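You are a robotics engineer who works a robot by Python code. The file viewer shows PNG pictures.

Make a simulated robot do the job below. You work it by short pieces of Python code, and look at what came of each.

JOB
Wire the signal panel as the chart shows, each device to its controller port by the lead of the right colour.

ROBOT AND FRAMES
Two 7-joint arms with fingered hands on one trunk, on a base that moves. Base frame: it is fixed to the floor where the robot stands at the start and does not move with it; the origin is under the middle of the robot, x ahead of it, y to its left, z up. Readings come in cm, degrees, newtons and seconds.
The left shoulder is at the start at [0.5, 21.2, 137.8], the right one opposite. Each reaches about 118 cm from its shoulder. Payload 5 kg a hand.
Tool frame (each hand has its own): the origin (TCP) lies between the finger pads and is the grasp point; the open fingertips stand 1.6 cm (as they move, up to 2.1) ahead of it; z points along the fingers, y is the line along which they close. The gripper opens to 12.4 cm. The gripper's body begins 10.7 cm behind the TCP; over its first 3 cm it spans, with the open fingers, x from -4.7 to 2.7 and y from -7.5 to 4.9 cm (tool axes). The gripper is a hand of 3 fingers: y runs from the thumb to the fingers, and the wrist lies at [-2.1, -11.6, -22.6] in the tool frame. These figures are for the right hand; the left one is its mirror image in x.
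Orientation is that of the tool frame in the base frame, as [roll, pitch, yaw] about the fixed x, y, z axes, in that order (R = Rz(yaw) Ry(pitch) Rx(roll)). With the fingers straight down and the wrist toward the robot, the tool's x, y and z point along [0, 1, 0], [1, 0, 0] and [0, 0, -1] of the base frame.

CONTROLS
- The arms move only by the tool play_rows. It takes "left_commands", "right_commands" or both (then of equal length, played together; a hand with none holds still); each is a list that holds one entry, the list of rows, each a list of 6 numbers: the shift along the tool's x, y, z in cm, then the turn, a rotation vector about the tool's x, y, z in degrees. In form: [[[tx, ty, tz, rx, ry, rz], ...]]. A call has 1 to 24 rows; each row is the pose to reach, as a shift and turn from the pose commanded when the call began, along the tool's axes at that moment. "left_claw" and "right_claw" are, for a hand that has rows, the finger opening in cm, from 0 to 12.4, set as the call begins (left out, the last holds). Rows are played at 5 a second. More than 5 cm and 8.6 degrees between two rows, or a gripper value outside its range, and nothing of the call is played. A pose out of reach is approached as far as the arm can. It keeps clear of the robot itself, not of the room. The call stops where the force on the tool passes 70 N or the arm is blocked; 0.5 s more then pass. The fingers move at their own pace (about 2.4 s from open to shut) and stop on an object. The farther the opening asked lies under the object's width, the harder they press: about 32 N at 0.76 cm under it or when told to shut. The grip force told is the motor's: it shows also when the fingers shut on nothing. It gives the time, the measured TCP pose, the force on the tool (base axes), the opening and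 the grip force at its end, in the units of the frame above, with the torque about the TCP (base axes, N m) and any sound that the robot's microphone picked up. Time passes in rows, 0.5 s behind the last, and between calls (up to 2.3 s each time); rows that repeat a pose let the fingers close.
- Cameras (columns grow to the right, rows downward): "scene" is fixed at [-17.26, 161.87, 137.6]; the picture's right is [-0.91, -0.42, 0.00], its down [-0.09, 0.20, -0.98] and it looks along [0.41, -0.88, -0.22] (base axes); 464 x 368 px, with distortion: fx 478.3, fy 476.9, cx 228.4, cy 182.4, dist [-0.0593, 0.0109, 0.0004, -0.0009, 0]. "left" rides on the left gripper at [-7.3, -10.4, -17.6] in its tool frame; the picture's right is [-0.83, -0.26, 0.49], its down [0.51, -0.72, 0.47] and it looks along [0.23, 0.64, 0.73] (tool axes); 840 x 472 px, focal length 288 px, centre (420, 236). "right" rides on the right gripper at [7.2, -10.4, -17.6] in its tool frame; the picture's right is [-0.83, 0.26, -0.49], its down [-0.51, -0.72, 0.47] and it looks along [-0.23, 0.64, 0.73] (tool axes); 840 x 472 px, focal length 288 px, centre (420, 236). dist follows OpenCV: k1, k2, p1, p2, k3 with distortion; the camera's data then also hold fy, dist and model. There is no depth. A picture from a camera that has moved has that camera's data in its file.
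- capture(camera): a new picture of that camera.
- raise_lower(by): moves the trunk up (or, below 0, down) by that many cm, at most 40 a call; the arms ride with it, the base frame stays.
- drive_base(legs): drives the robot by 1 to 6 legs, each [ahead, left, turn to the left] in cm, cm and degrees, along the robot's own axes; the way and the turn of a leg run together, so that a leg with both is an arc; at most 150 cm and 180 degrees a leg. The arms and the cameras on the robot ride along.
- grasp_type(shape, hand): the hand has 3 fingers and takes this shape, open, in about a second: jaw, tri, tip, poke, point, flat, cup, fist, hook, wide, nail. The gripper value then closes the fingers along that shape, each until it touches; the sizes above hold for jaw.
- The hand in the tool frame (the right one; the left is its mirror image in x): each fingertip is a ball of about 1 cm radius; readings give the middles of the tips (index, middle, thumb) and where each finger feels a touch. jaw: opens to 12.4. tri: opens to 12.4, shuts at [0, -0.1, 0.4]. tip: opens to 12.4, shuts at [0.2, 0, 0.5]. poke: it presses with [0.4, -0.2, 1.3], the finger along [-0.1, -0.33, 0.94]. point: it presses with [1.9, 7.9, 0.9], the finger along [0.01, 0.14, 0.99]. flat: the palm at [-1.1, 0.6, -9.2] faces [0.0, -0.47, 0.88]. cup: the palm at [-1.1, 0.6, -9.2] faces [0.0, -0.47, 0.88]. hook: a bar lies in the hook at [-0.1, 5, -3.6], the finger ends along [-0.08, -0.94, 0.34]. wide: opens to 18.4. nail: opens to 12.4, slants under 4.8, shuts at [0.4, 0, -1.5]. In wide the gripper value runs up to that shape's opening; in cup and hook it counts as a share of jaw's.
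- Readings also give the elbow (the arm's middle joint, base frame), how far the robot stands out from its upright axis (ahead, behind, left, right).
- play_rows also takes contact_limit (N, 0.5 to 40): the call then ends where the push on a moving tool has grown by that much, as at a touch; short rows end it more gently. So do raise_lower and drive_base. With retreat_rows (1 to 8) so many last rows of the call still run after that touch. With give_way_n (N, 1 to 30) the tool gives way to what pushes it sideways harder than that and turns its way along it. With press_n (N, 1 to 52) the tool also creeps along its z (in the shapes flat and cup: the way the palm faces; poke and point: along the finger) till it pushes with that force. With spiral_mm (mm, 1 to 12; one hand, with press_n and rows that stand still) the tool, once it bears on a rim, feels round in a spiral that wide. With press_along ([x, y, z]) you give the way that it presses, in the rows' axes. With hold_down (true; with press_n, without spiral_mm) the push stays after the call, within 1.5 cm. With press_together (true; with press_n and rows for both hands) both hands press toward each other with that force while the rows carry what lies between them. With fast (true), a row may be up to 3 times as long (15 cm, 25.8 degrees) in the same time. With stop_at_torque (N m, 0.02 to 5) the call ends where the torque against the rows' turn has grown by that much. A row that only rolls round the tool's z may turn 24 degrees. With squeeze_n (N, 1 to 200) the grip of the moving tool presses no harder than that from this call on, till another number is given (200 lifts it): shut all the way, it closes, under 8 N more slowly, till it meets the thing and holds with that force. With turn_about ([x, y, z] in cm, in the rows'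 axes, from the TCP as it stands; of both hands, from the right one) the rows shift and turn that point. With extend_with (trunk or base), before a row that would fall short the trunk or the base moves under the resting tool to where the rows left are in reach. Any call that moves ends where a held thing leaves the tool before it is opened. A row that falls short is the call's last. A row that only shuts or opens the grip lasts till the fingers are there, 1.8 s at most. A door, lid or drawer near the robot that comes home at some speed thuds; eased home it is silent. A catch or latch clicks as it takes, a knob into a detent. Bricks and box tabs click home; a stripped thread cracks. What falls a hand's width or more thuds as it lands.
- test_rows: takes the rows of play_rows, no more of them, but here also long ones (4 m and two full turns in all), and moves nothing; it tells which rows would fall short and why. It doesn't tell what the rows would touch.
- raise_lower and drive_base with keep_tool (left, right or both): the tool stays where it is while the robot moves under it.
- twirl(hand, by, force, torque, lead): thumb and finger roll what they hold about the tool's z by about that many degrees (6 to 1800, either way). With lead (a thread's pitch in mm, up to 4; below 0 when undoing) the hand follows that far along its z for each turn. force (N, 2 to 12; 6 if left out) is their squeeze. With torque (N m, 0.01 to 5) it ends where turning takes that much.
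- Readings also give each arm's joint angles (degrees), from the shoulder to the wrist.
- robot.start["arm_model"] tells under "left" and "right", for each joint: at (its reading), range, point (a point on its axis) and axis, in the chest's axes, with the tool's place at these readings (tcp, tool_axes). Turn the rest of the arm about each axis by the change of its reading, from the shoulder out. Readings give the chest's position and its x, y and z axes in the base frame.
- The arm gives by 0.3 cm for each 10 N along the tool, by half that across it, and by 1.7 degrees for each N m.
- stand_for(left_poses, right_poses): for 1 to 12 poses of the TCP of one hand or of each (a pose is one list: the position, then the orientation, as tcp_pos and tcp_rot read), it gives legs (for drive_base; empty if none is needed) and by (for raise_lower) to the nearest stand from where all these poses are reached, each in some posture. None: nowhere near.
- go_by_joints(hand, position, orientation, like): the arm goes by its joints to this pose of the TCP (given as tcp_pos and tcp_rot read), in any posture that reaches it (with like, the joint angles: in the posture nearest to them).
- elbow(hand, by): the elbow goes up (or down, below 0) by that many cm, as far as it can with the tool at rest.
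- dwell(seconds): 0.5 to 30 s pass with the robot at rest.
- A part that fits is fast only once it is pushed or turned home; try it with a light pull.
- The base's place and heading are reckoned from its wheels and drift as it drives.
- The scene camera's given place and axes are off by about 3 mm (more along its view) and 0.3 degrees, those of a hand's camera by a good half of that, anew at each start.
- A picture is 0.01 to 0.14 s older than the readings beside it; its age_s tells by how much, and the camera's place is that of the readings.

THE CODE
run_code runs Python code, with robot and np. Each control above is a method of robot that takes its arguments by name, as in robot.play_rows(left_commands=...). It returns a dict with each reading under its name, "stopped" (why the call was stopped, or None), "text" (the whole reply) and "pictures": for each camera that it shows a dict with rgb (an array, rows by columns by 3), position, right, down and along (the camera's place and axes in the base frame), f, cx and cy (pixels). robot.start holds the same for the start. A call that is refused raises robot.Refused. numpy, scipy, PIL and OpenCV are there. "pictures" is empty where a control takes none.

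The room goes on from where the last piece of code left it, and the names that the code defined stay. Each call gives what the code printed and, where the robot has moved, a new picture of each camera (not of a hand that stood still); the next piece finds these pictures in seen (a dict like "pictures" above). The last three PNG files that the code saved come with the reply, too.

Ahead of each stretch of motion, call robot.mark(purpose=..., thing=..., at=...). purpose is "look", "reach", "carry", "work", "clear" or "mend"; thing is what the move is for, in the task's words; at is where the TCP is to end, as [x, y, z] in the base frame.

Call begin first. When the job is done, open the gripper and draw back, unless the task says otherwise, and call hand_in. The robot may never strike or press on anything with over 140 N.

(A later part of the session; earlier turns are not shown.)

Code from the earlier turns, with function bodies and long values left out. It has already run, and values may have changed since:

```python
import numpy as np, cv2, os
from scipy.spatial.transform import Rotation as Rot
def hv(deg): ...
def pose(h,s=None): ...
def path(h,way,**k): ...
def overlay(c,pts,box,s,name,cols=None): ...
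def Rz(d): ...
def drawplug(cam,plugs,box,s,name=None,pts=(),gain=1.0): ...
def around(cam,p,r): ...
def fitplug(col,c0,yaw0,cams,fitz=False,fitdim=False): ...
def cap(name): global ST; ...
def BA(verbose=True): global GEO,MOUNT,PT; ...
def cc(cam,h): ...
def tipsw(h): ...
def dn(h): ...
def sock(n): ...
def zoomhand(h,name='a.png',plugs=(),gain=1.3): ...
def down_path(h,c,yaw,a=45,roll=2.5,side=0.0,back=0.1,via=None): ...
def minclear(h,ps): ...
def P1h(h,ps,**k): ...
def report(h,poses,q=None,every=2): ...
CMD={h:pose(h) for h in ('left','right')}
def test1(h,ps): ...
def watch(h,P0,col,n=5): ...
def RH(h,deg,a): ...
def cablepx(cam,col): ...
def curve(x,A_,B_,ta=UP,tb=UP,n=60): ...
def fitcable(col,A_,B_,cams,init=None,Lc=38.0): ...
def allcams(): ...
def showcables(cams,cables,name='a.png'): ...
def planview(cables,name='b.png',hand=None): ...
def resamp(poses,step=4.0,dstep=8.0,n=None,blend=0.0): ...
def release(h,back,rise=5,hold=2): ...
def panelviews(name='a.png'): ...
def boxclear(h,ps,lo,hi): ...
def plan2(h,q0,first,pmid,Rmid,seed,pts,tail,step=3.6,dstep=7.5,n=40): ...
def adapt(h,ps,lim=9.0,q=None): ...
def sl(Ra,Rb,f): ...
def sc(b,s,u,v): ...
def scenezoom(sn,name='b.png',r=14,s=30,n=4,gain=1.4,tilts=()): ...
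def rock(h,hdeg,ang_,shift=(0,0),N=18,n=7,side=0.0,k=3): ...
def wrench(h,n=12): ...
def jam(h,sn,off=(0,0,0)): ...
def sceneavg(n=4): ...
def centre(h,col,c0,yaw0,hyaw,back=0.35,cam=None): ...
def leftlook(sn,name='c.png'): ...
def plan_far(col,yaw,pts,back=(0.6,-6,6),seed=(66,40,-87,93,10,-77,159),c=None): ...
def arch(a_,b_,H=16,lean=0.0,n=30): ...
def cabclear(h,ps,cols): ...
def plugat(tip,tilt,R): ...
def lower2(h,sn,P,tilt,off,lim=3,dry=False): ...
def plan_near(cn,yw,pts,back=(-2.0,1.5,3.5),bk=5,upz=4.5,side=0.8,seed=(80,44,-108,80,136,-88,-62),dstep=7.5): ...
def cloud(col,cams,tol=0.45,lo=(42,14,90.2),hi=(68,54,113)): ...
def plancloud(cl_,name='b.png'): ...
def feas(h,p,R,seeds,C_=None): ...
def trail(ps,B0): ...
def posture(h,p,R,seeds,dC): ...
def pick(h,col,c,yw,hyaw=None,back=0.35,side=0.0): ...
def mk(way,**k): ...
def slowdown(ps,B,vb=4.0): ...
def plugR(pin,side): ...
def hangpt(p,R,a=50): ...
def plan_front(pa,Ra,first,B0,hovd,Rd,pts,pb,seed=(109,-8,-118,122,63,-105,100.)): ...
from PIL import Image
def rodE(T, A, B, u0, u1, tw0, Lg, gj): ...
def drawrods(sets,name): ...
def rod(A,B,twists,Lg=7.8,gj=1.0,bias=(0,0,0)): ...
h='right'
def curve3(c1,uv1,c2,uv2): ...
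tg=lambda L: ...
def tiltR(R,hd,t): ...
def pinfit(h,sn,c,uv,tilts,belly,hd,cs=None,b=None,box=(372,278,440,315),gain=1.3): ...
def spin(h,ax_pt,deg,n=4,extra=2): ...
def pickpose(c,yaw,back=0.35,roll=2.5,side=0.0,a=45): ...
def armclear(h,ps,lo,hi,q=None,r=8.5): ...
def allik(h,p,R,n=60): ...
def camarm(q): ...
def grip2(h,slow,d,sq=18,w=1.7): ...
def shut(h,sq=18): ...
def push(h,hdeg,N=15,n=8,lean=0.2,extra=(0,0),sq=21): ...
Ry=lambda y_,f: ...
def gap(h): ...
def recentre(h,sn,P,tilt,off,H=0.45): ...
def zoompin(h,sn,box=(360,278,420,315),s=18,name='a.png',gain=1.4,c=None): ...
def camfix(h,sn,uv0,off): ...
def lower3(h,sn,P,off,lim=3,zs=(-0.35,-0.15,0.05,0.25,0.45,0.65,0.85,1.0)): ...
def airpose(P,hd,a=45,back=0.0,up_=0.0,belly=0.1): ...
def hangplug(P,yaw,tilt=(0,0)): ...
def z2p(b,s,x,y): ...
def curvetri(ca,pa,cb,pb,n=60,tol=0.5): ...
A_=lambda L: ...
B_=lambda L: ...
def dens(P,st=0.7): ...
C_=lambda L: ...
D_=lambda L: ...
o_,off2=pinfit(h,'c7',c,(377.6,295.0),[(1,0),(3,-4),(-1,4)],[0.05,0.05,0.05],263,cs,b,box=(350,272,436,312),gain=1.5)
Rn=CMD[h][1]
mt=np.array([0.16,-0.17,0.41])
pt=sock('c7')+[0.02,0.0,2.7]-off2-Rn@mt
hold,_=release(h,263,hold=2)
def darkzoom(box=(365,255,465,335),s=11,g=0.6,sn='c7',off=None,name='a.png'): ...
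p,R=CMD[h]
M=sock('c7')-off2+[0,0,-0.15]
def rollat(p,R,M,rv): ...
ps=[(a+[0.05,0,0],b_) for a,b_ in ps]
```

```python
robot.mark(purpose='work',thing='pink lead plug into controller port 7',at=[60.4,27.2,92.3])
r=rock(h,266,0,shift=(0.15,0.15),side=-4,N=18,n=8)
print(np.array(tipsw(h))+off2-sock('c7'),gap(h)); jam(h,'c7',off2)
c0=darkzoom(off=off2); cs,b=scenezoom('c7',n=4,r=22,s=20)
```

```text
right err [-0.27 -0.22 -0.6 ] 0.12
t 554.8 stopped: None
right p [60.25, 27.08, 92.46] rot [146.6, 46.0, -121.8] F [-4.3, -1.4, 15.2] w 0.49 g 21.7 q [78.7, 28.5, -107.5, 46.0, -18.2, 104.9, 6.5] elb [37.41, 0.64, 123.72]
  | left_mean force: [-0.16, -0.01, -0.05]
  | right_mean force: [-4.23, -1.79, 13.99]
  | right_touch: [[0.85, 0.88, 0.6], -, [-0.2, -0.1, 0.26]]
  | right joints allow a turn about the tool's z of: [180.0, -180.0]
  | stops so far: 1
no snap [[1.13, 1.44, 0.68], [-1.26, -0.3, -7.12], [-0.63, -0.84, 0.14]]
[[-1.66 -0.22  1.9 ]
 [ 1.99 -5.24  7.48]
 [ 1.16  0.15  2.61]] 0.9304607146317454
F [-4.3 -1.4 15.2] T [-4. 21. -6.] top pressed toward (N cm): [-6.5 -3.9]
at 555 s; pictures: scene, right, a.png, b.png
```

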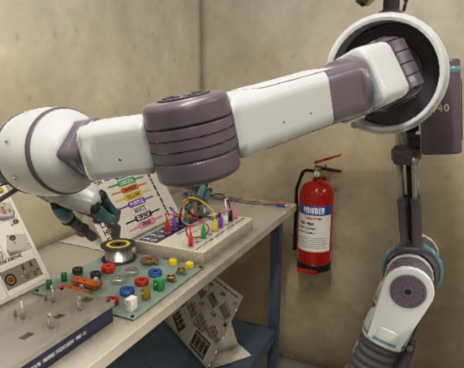

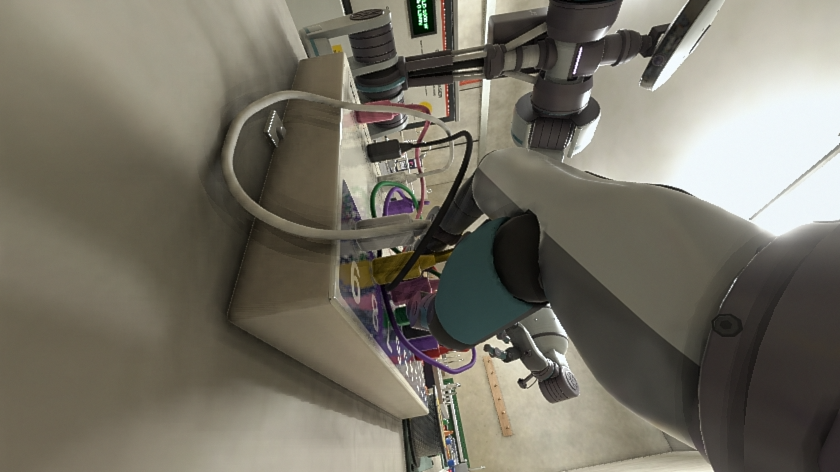

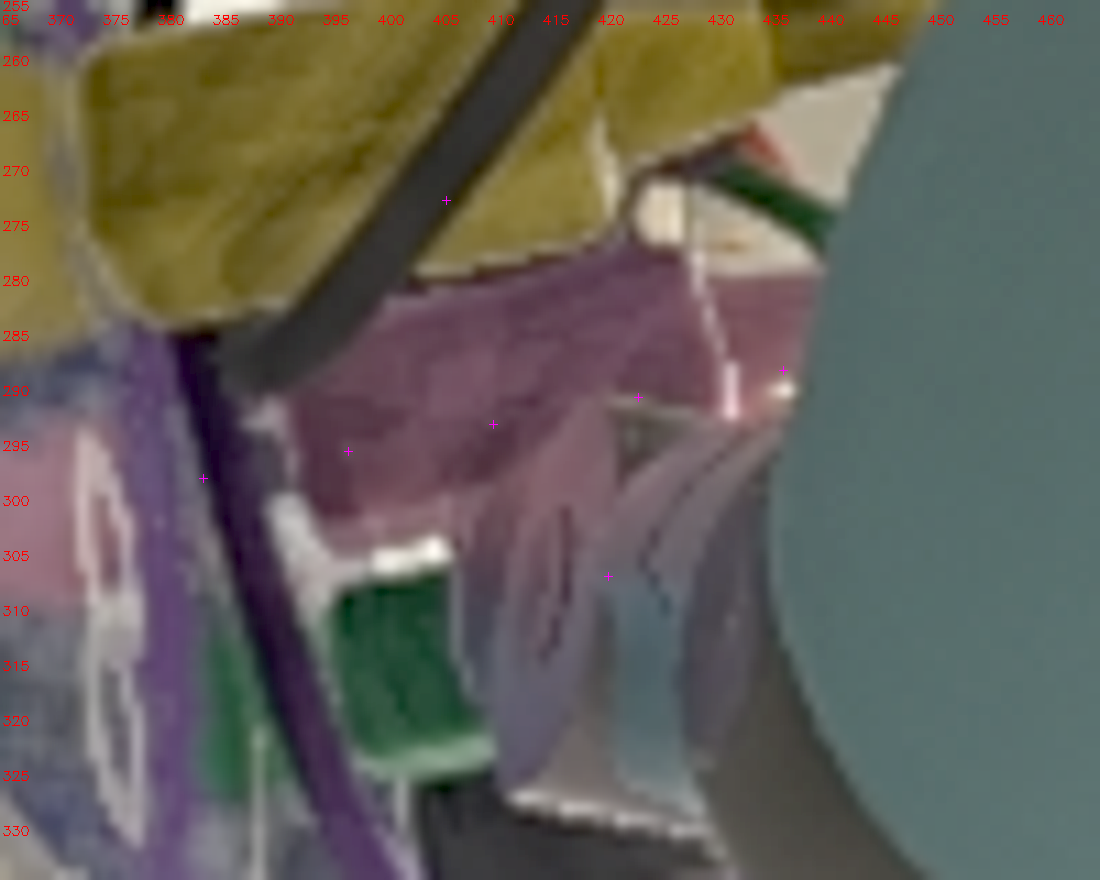

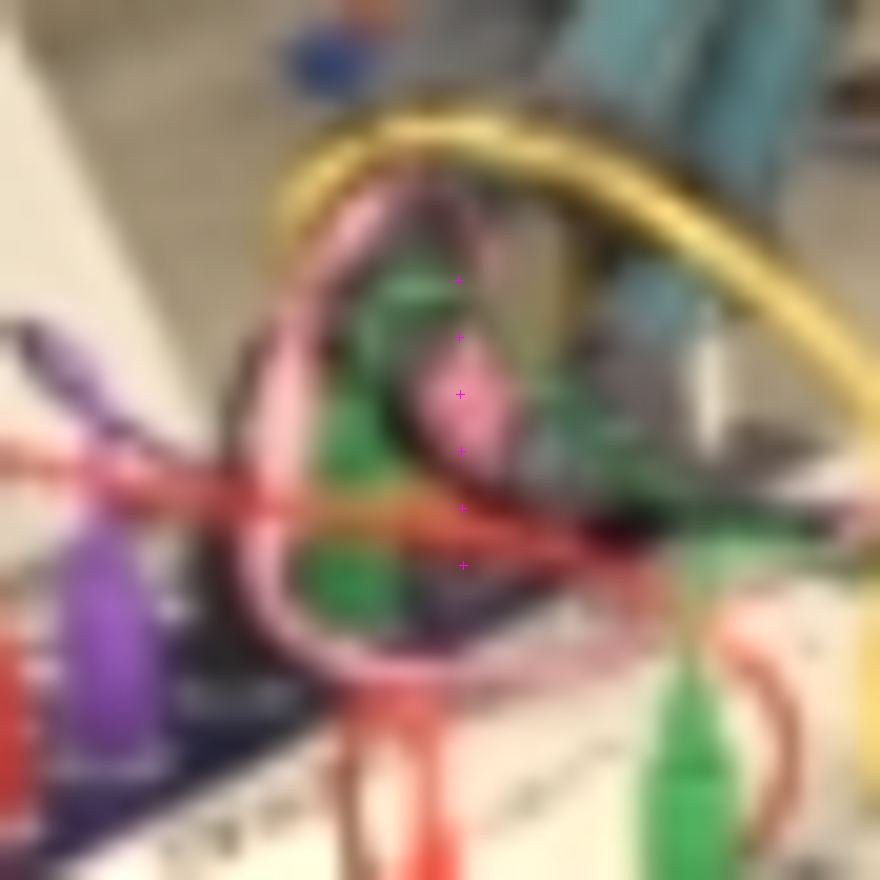

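```python
p,R=pose(h); Rn=CMD[h][1]
pt=sock('c7')+[0.12,0.05,2.62]-off2-Rn@mt; print(p,pt)
robot.mark(purpose='mend',thing='grip on the pink lead plug in port 7',at=[float(x) for x in pt])
hold,_=release(h,263,hold=1)
ps=hold+[(p+(pt-p)*f,Rn) for f in (0.6,1.0,1.0)]
r=P1h(h,ps,rc=1.55); print(np.array(tipsw(h))+off2-sock('c7'),gap(h))
c0=darkzoom(off=off2,box=(360,262,440,322),s=14)
```

```text
[60.25 27.08 92.46] [60.16 27.16 92.94]
right err [0.19 0.11 0.22] 0.45
t 556.1 stopped: None
right p [60.35, 27.27, 93.16] rot [147.0, 46.3, -121.7] F [0.5, -1.0, -0.3] w 1.53 g 0.0 q [79.4, 29.6, -107.2, 48.5, -18.4, 103.6, 7.1] elb [37.33, -0.01, 124.47]
  | right joints allow a turn about the tool's z of: [180.0, -180.0]
  | stops so far: 1
[[-1.47  0.42  3.47]
 [ 1.95 -3.9   7.35]
 [ 2.05  0.06  2.3 ]] 1.7281228520530272
at 556 s; pictures: scene, right, a.png
```

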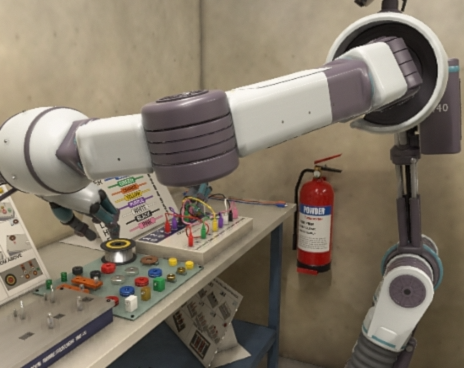

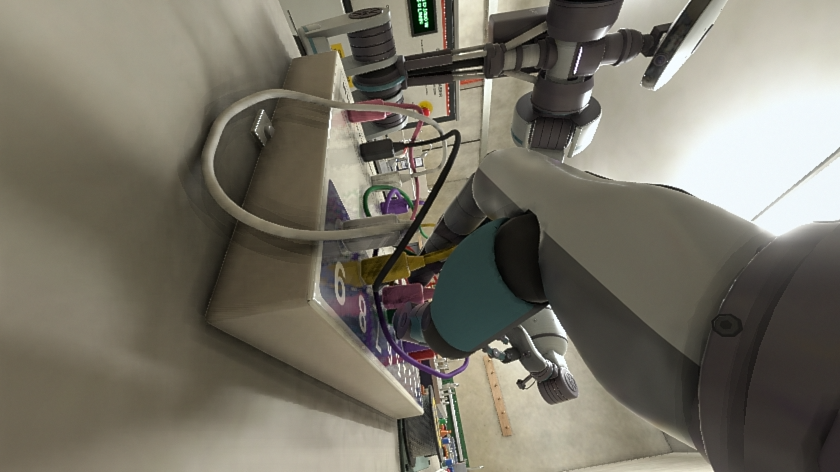

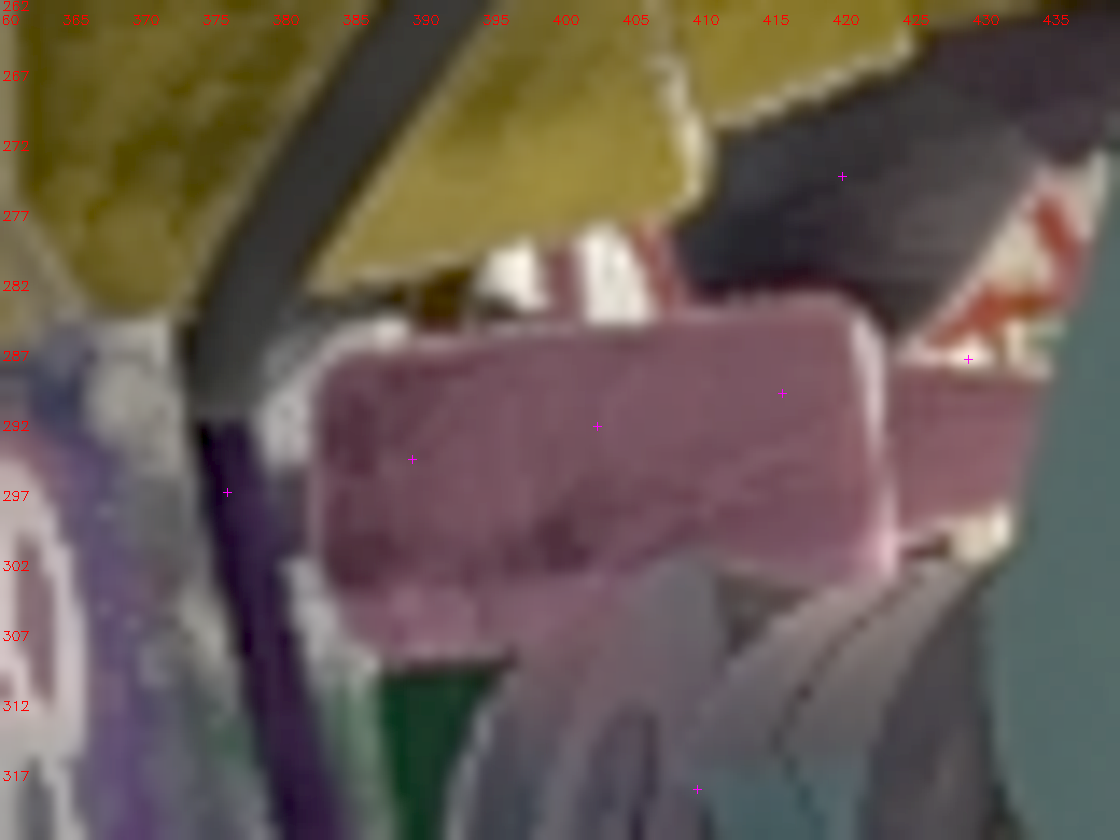

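```python
p,R=pose(h); Rn=CMD[h][1]; pc=CMD[h][0]; print(p-pc)
pt=pc+np.array([0.1,0.0,-0.25])
r=P1h(h,[(pt,Rn)]*3,rc=0,squeeze_n=24); print(np.array(tipsw(h))+off2-sock('c7'),gap(h)); jam(h,'c7',off2)
c0=darkzoom(off=off2,box=(360,262,440,322),s=14)
```

```text
[0. 0. 0.]
right err [-0.02  0.06 -0.13] 0.0
t 557.2 stopped: None
right p [60.43, 27.33, 92.78] rot [147.0, 46.3, -121.7] F [0.4, -0.4, 1.5] w 0.77 g 23.6 q [79.1, 29.3, -107.2, 47.7, -18.5, 103.9, 6.9] elb [37.39, -0.17, 124.24]
  | left_mean force: [-0.19, 0.05, 0.19]
  | right_mean force: [0.03, -0.07, 1.5]
  | right_touch: [[0.0, 0.79, 0.55], -, [0.07, -0.75, 0.39]]
  | right joints allow a turn about the tool's z of: [180.0, -180.0]
  | stops so far: 1
[[-1.14  0.41  2.83]
 [ 2.13 -4.33  7.32]
 [ 1.65  0.17  2.3 ]] 0.8475076821669858
F [ 0.4 -0.4  1.5] T [-2. -5.  3.] top pressed toward (N cm): [ 4.3 -0.8]
at 557 s; pictures: scene, right, a.png
```

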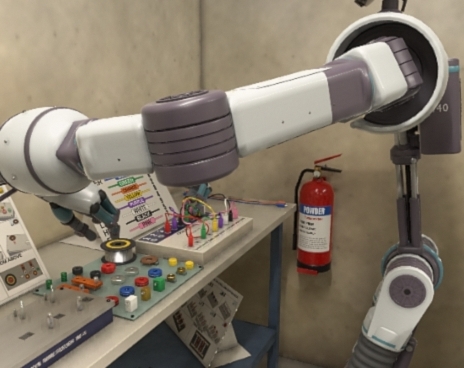

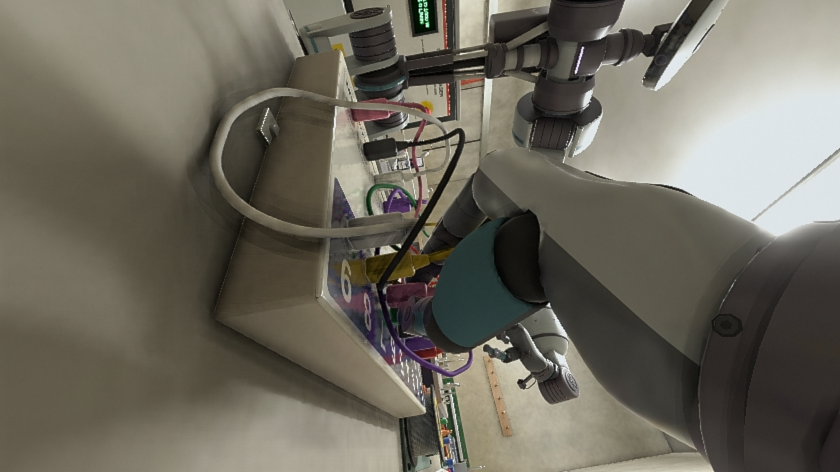

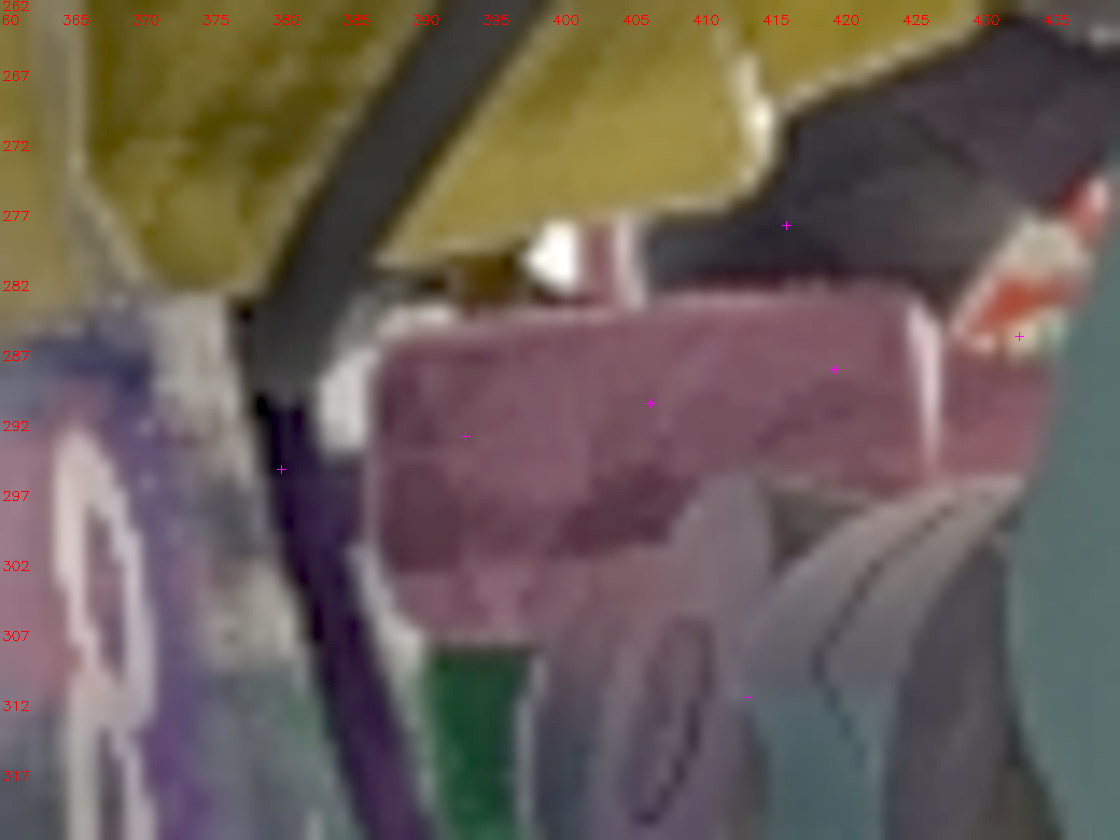

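```python
robot.mark(purpose='work',thing='pink lead plug into controller port 7',at=[60.3,27.2,92.0])
r=push(h,263,N=19,lean=0.0,n=8,extra=(0.0,0.0),sq=24)
print(np.array(tipsw(h))+off2-sock('c7'),gap(h)); jam(h,'c7',off2)
c0=darkzoom(off=off2,box=(360,262,440,322),s=14)
```

```text
right err [-0.03  0.04 -0.79] 0.18
t 559.1 stopped: None
right p [60.42, 27.31, 92.12] rot [146.8, 46.4, -121.9] F [-0.2, -1.9, 14.9] w 0.77 g 23.9 q [78.3, 28.4, -107.0, 45.9, -18.7, 104.7, 6.2] elb [37.34, 0.92, 123.42]
  | left_mean force: [0.01, -0.08, -0.01]
  | right_mean force: [-0.43, -0.39, 12.63]
  | right_touch: [[0.0, 0.85, 0.53], -, [-0.12, -0.48, 0.3]]
  | right joints allow a turn about the tool's z of: [190.0, -180.0]
  | stops so far: 1
no snap [[0.29, 1.5, 0.51], [-1.24, -0.32, -7.14], [-0.52, -1.17, 0.2]]
[[-1.21  0.38  2.28]
 [ 2.13 -5.07  7.12]
 [ 1.58  0.32  2.04]] 0.8073296920739468
F [-0.2 -1.9 14.9] T [-4.  8. -1.] top pressed toward (N cm): [-2.4  0.3]
at 559 s; pictures: scene, right, a.png
```

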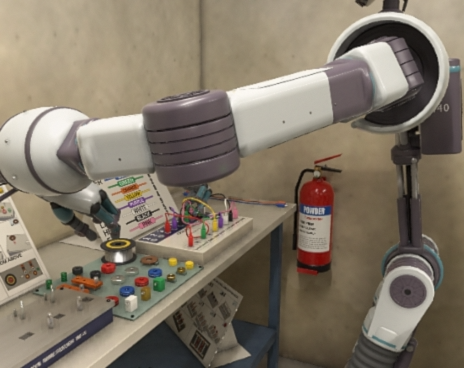

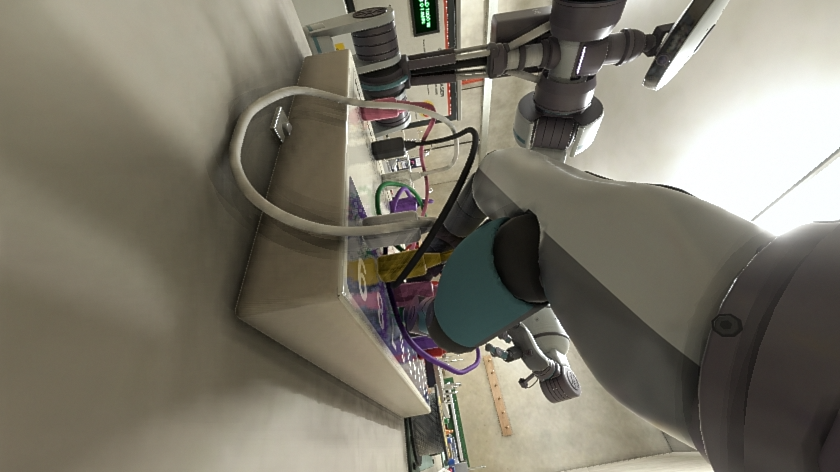

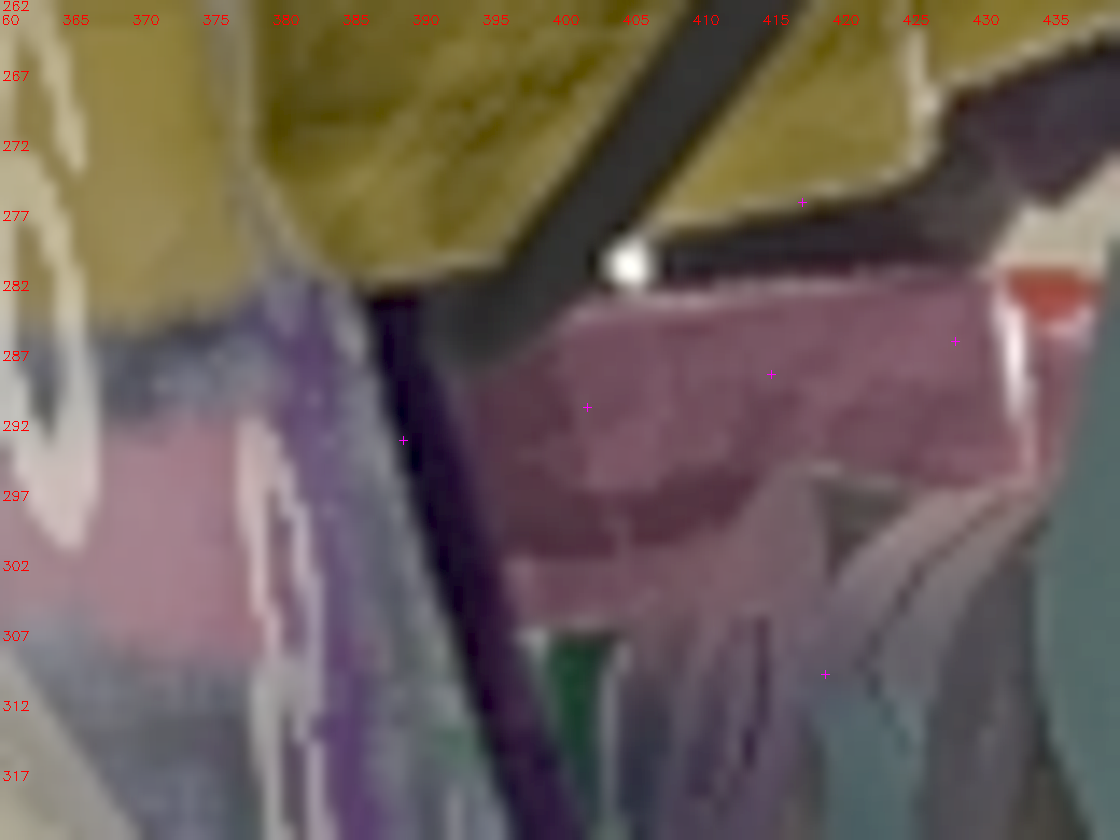

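```python
r=push(h,263,N=22,lean=0.0,n=8,extra=(-0.1,-0.1),sq=26)
print(np.array(tipsw(h))+off2-sock('c7'),gap(h)); jam(h,'c7',off2)
c0=darkzoom(off=off2,box=(365,262,445,322),s=14)
```

```text
right err [ 0.03 -0.15 -0.59] 0.14
t 560.9 stopped: None
right p [60.35, 27.06, 91.53] rot [146.7, 46.5, -121.9] F [-0.3, -2.0, 19.3] w 0.78 g 25.9 q [77.8, 28.2, -106.9, 45.1, -18.8, 105.0, 5.7] elb [37.19, 0.76, 123.27]
  | left_mean force: [-0.18, -0.08, -0.06]
  | right_mean force: [-0.52, -1.31, 18.85]
  | right_touch: [[-0.1, 0.98, 0.49], -, [-0.51, -0.29, 0.14]]
  | right joints allow a turn about the tool's z of: [190.0, -180.0]
  | heard: snap
  | stops so far: 1
SNAP [[0.15, 1.57, 0.4], [-1.24, -0.32, -7.14], [-0.79, -0.99, 0.14]]
[[-1.28  0.13  1.88]
 [ 2.06 -5.32  6.51]
 [ 1.45  0.2   1.75]] 0.7394890034457156
F [-0.3 -2.  19.3] T [-2. 11. -4.] top pressed toward (N cm): [-5.1 -3.5]
at 561 s; pictures: scene, right, a.png
```

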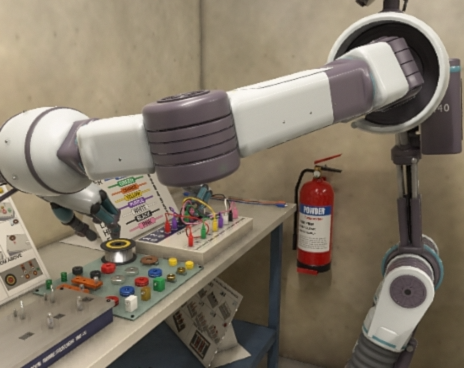

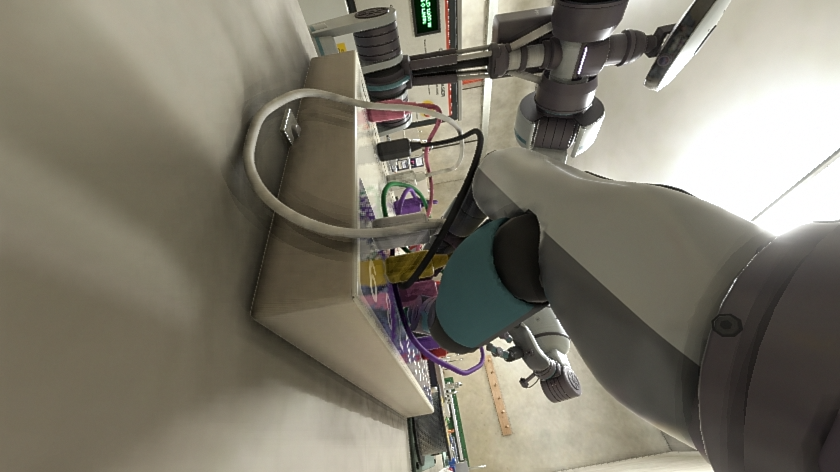

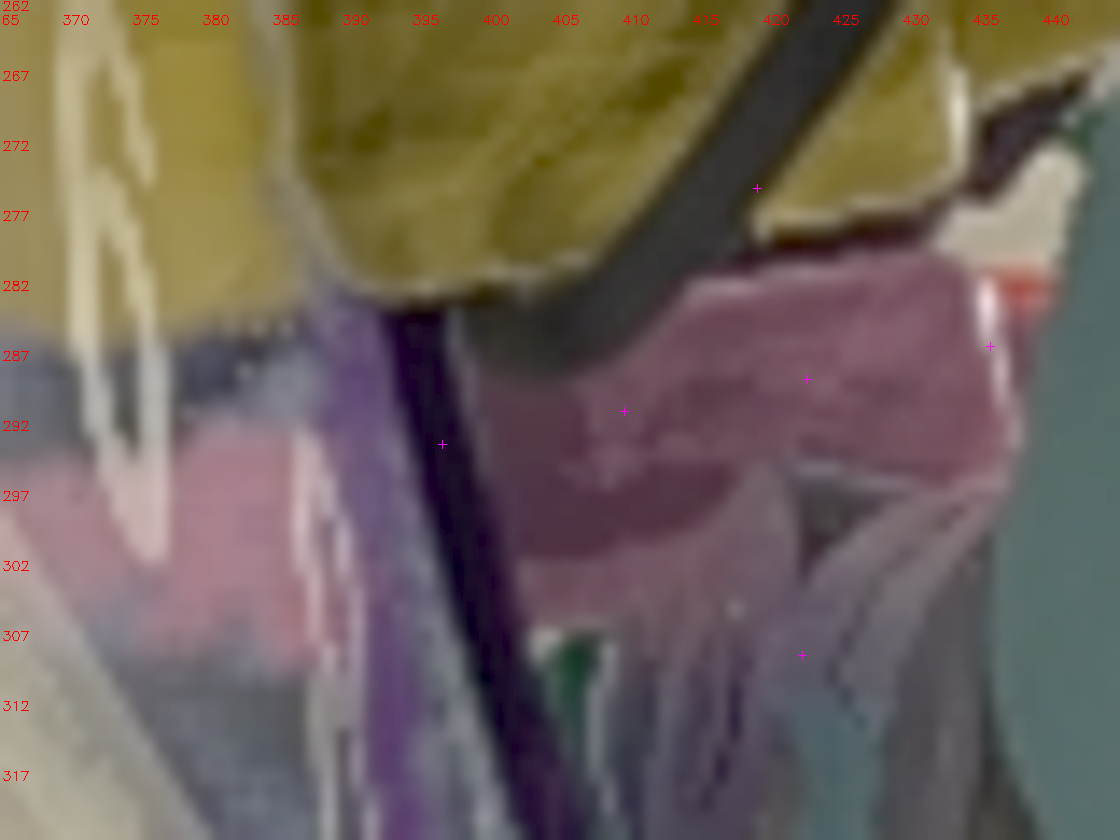

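```python
robot.mark(purpose='clear',thing='pink lead plug in port 7',at=[60.5,21.0,108.0])
hold,_=release(h,263,hold=2); p,R=pose(h); Rc=tiltR(RH(h,260,42),260,8)
r=P1h(h,hold+[(p+[0,0,0.3],R)],rc=2.0,quiet=True); print(gap(h),r[h+'_wrist_force'])
ps=path(h,[(np.array([60.3,26.0,95.0]),sl(R,Rc,0.2)),(np.array([60.6,24.0,100.0]),sl(R,Rc,0.6)),(np.array([60.6,22.5,105.0]),Rc)],step=1.3,blend=1); print(len(ps),minclear(h,ps),test1(h,ps))
r=P1h(h,ps,contact_limit=4)
cr=cc(cap(h)[0],h); Image.fromarray(np.clip(overlay(cr,[sock('c7')],(180,120,460,380),4,None)*1.2,0,255).astype(np.uint8)).save('a.png')
cs=sceneavg(3); Image.fromarray(np.clip(overlay(cs,[sock('c7')],(150,165,260,255),9,None)*1.3,0,255).astype(np.uint8)).save('b.png')
```

```text
2.1419198447096965 [-1.1, 0.3, 3.4]
12 {'chart': (2.7, 22, 0), 'wall': (12.7, 22, 0), 'panel': (0.5, 0, 0), 'table': (4.4, 0, 0)} every row is in reach
right err [ 0.3   0.08 -0.14] 0.45
t 568.8 stopped: None
right p [60.9, 22.58, 104.86] rot [167.9, 47.0, -108.8] F [0.1, -0.6, -0.3] w 2.25 g 0.1 q [91.9, 43.7, -106.0, 70.6, -25.8, 91.9, 12.6] elb [32.92, -10.08, 133.9]
  | right joints allow a turn about the tool's z of: [340.0, -330.0]
  | stops so far: 1
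at 569 s; pictures: scene, right, a.png, b.png
```

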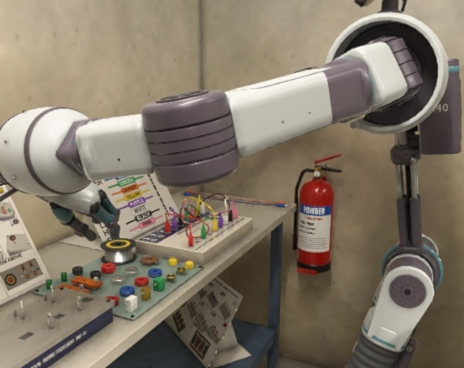

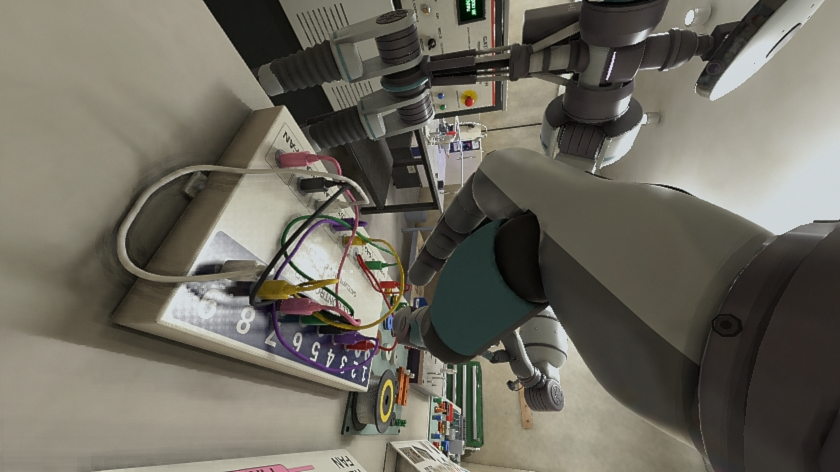

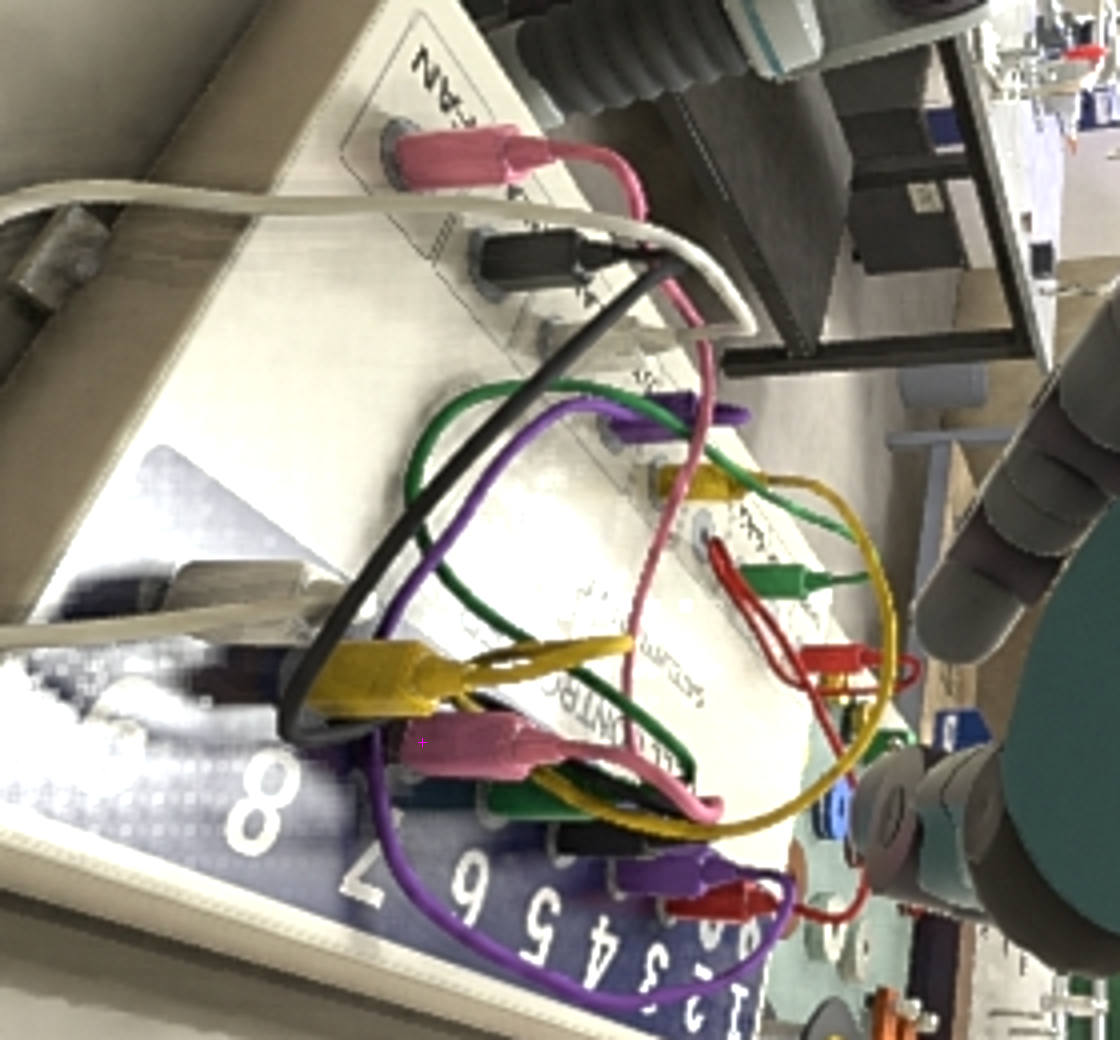

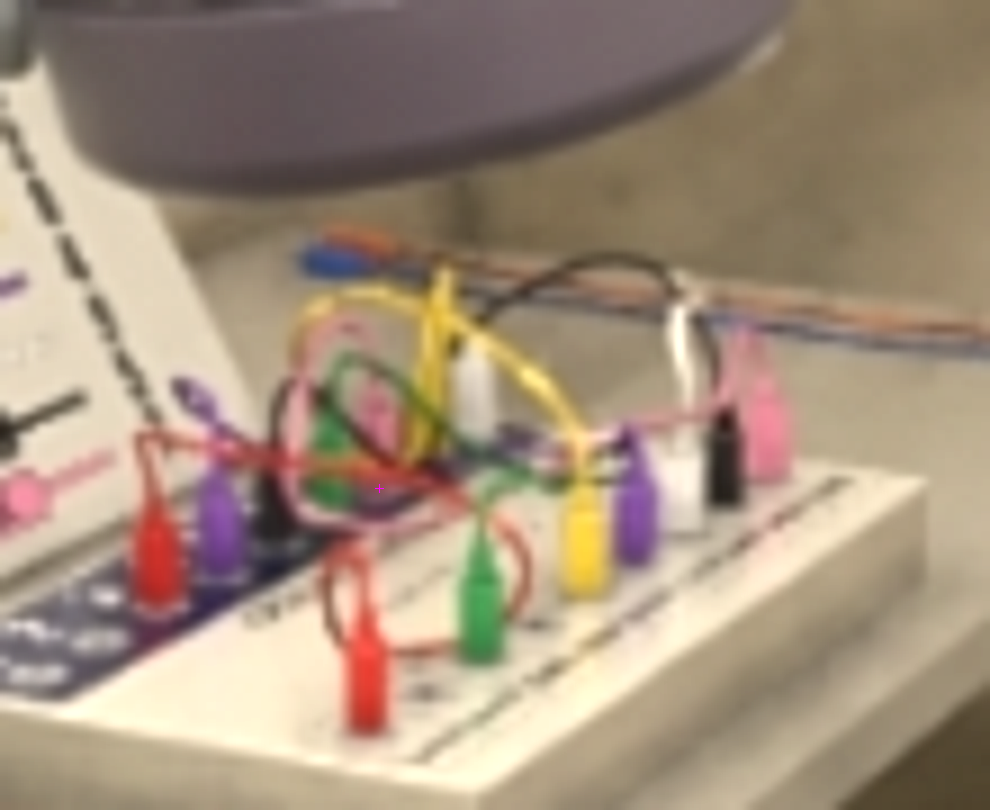

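```python
print({k:np.round(v,1) for k,v in PT.items() if 'orange' in k or 'blue' in k})
cs=sceneavg(6)
mods=[(np.array([85.6,-13.0,86.85]),Rz(0)),(np.array([86.4,-16.2,86.85]),Rz(0)),(np.array([42.6,-13.7,86.75]),Rz(185)),(np.array([43.5,-16.7,86.75]),Rz(180))]
Image.fromarray(np.vstack([drawplug(cs,mods,(175,185,215,203),26,None,gain=1.4),drawplug(cs,mods,(258,195,298,213),26,None,gain=1.4)])).save('a.png')
co=np.array([86.4,-16.2,86.85])
ps,gf,p1=plan_far('orange',0,[(64,6,111),(70,-6,104)],back=(0.5,-4,4),c=co); ps=adapt(h,ps,10); print(len(ps)); tr=report(h,ps,every=2); print(test1(h,ps[:24]))
```

```text
{'far_blue': array([ 85.6, -12.8,  86.8]), 'far_orange': array([ 86.4, -16.1,  86.8])}
34
0 ok [ 61.  21. 106.] [  93.   45. -106.   70.  -26.   94.   13.] dq 2 E [ 32. -11. 135.] W [ 72.   4. 121.]
2 ok [ 62.  17. 109.] [  95.   50. -106.   72.  -23.   91.   18.] dq 4 E [ 30. -14. 136.] W [ 70.  -2. 124.]
4 ok [ 62.  14. 110.] [  95.   56. -106.   76.  -19.   82.   27.] dq 5 E [ 26. -17. 136.] W [ 67.  -7. 124.]
6 ok [ 63.  11. 110.] [  95.   61. -106.   79.  -15.   72.   35.] dq 5 E [ 22. -20. 137.] W [ 63. -10. 124.]
8 ok [ 64.   8. 110.] [  96.   66. -107.   83.  -12.   63.   44.] dq 5 E [ 19. -22. 137.] W [ 60. -13. 123.]
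10 ok [ 64.   6. 110.] [  95.   69. -108.   85.   -8.   53.   52.] dq 5 E [ 16. -23. 137.] W [ 57. -15. 123.]
12 ok [ 65.   3. 109.] [  95.   72. -109.   87.   -4.   44.   59.] dq 5 E [ 14. -24. 136.] W [ 55. -17. 121.]
14 ok [ 67.   1. 108.] [  94.   73. -110.   88.    1.   34.   67.] dq 5 E [ 13. -24. 136.] W [ 53. -17. 120.]
16 ok [ 68.  -1. 107.] [  93.   75. -110.   90.    6.   25.   73.] dq 5 E [ 12. -25. 136.] W [ 52. -18. 119.]
18 ok [ 69.  -4. 105.] [  91.   75. -109.   90.   14.   15.   77.] dq 5 E [ 11. -25. 135.] W [ 51. -17. 117.]
20 ok [ 70.  -6. 104.] [  83.   75. -101.   91.   24.    5.   78.] dq 6 E [ 11. -25. 134.] W [ 51. -17. 116.]
22 ok [ 72.  -7. 102.] [ 66.  74. -81.  91.  27.  -6.  82.] dq 10 E [ 11. -24. 130.] W [ 51. -16. 115.]
24 ok [ 73.  -9. 100.] [ 54.  71. -67.  90.  21. -17.  95.] dq 7 E [ 11. -23. 126.] W [ 52. -14. 113.]
26 ok [ 75. -11.  98.] [ 49.  67. -60.  88.  17. -28. 108.] dq 6 E [ 12. -22. 123.] W [ 53. -12. 111.]
28 ok [ 76. -12.  96.] [ 47.  62. -56.  86.  14. -39. 119.] dq 5 E [ 14. -20. 120.] W [ 55. -10. 110.]
30 ok [ 78. -14.  93.] [ 46.  57. -53.  82.  12. -50. 129.] dq 5 E [ 16. -18. 117.] W [ 58.  -8. 108.]
32 ok [ 80. -15.  91.] [ 47.  50. -50.  76.   9. -60. 138.] dq 5 E [ 19. -14. 115.] W [ 62.  -5. 106.]
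33 ok [ 80. -16.  91.] [ 47.  49. -50.  74.   8. -62. 141.] dq 2 E [ 20. -13. 114.] W [ 63.  -5. 106.]
{'chart': (14.0, 22, 0), 'wall': (11.3, 6, 33), 'panel': (14.3, 0, 0), 'table': (3.4, 6, 33)}
every row is in reach
at 569 s; pictures: scene, a.png
```

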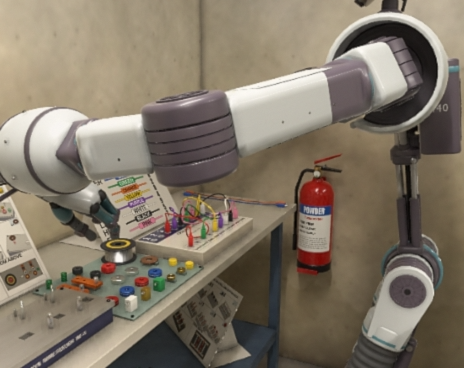

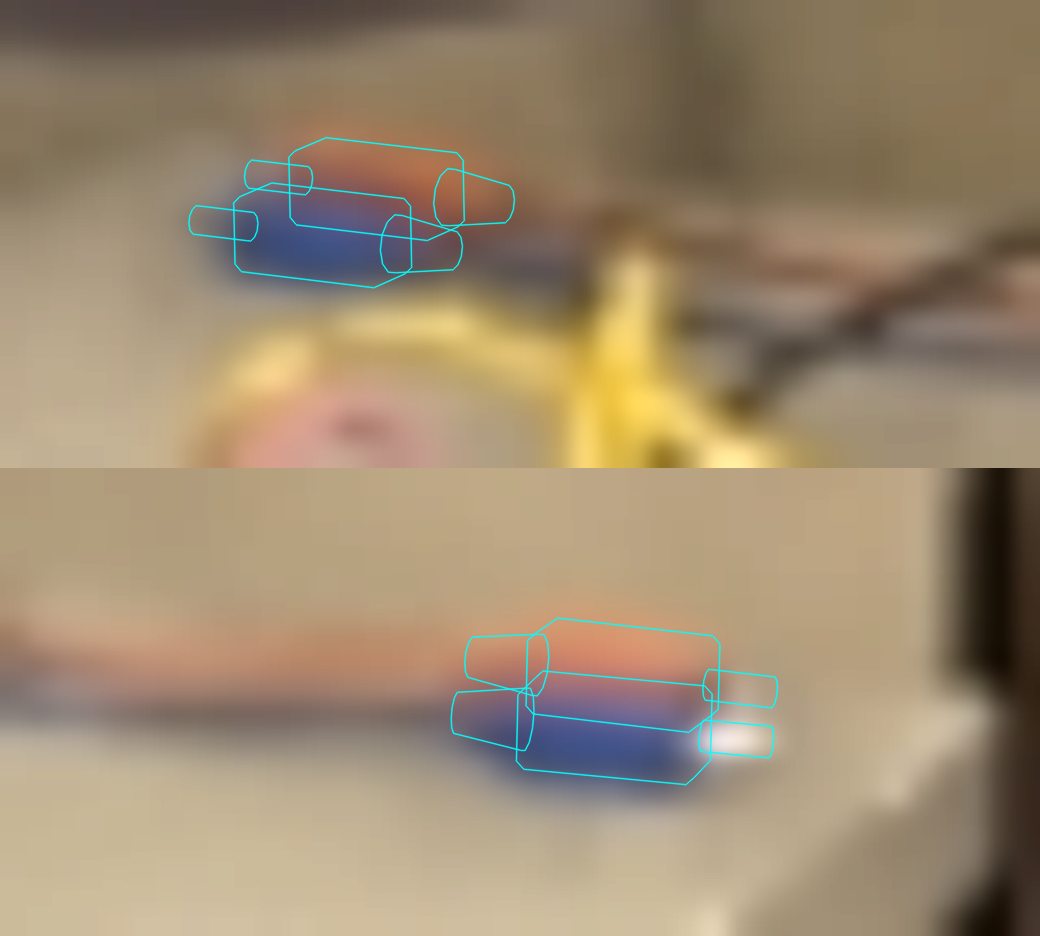

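```python
robot.mark(purpose='reach',thing='far plug of the orange lead',at=[float(x) for x in gf])
r=P1h(h,ps[:24],rc=2.6,quiet=True); print(np.round(r[h+'_joint angles']),r[h+'_elbow'],r['stopped']); t_=test1(h,ps[24:]); print(t_)
if t_.startswith('every') and not r['stopped']:
    r=P1h(h,ps[24:])
    cr=cc(cap(h)[0],h)
    drawplug(cr,mods[:2],around(cr,co+[0,1.5,0],55),8,'a.png',gain=1.3,pts=tipsw(h))
```

```text
[ 55.  72. -68.  90.  26. -12.  86.] [10.22, -24.18, 127.52] None
every row is in reach
right err [-0.21 -0.14 -0.16] 0.22
t 577.3 stopped: None
right p [79.79, -15.7, 90.82] rot [-176.4, -45.1, -2.7] F [-0.7, 0.0, -0.2] w 2.8 g 0.0 q [44.7, 47.3, -45.0, 74.1, 6.0, -62.4, 138.6] elb [19.32, -12.87, 112.6]
  | right joints allow a turn about the tool's z of: [140.0, -80.0]
  | stops so far: 1
at 577 s; pictures: scene, right, a.png
```

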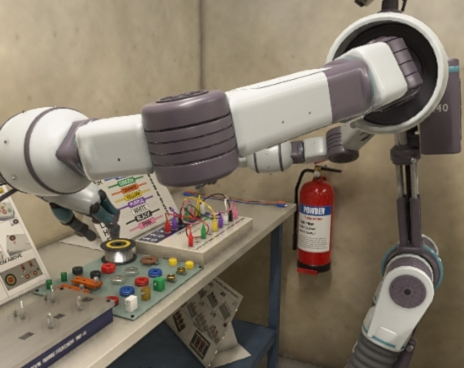

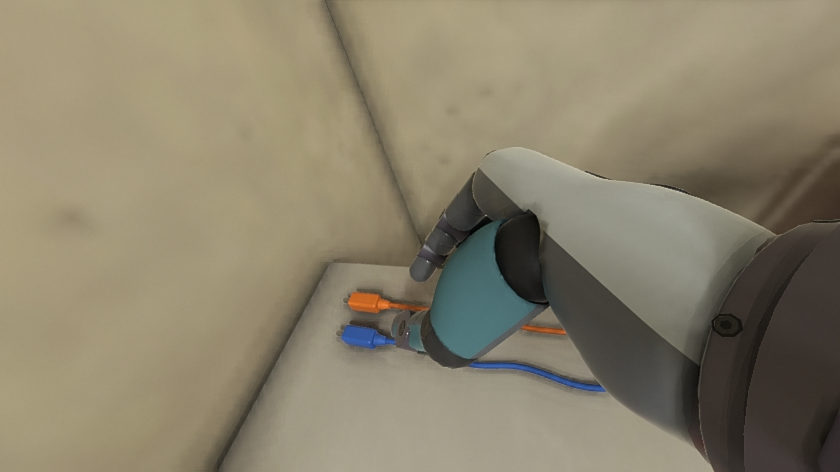

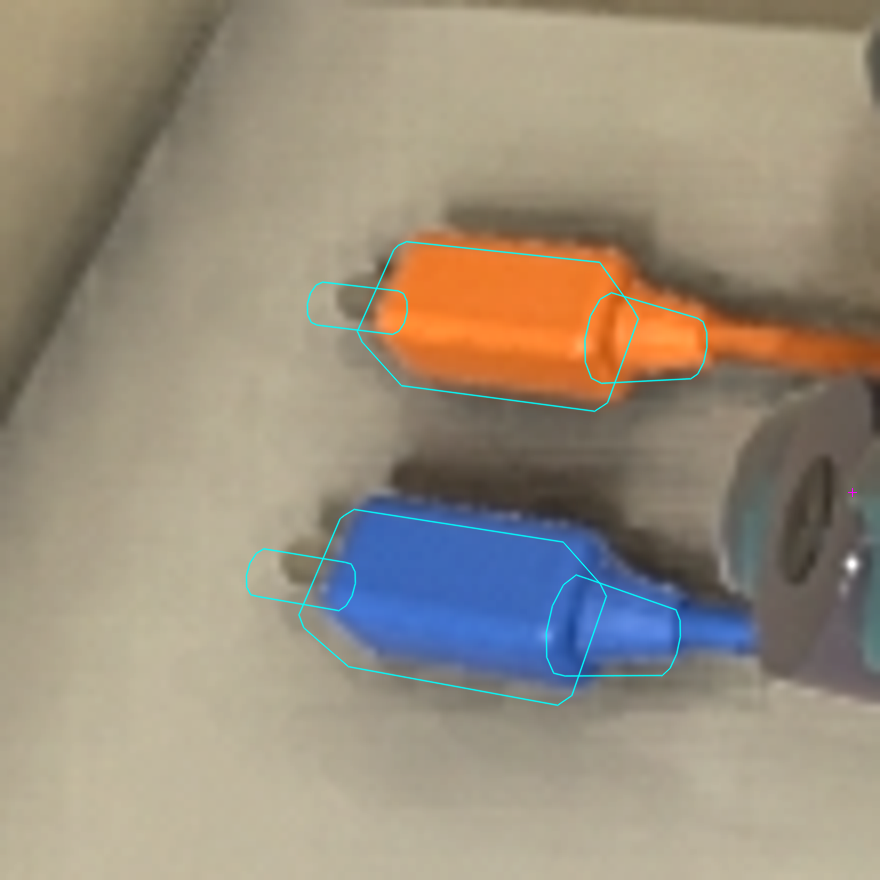

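```python
co,yo,_=fitplug('orange',co,0,[cr]); cb,yb,_=fitplug('blue',np.array([85.6,-13.0,86.85]),0,[cr]); print(co,yo,cb,yb)
drawplug(cr,[(co,Rz(yo)),(cb,Rz(yb))],around(cr,co+[0,1.5,0],45),9,'b.png',gain=1.3)
fast,slow=down_path(h,co,yo,back=0.35,roll=2.0,side=-0.12); print(len(fast),test1(h,fast+slow),minclear(h,fast+slow))
r=P1h(h,fast,rc=2.0)
c1,y1,d=centre(h,'orange',co,yo,yo)
zoomhand(h,'a.png',[(c1,Rz(y1)),(cb,Rz(yb))]); print(np.array(tipsw(h)))
```

```text
[ 86.21 -16.35  86.85] 0.27931029897069043 [ 85.4  -13.18  86.85] -0.02058124116906404
4 every row is in reach {'chart': (17.4, 22, 9), 'wall': (5.8, 6, 3), 'panel': (20.6, 22, 9), 'table': (-0.5, 6, 9)}
right err [-0.14  0.1   0.05] 0.33
t 578.5 stopped: None
right p [85.32, -16.53, 88.44] rot [-177.0, -44.8, -2.1] F [-0.3, -1.5, 1.0] w 1.97 g 0.1 q [50.7, 40.2, -46.5, 58.8, 4.2, -55.4, 135.6] elb [24.68, -8.37, 112.38]
  | right joints allow a turn about the tool's z of: [80.0, -70.0]
  | stops so far: 1
plug [ 87.19 -16.68  86.85] 9.854794548802992 shift [ 1.14 -0.31  0.  ] along/side 1.1352747716711824 -0.31988998238752986
[[ 85.85 -18.43  88.19]
 [ 80.4  -16.23  91.56]
 [ 85.56 -14.41  88.28]]
at 579 s; pictures: scene, right, b.png, a.png
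```

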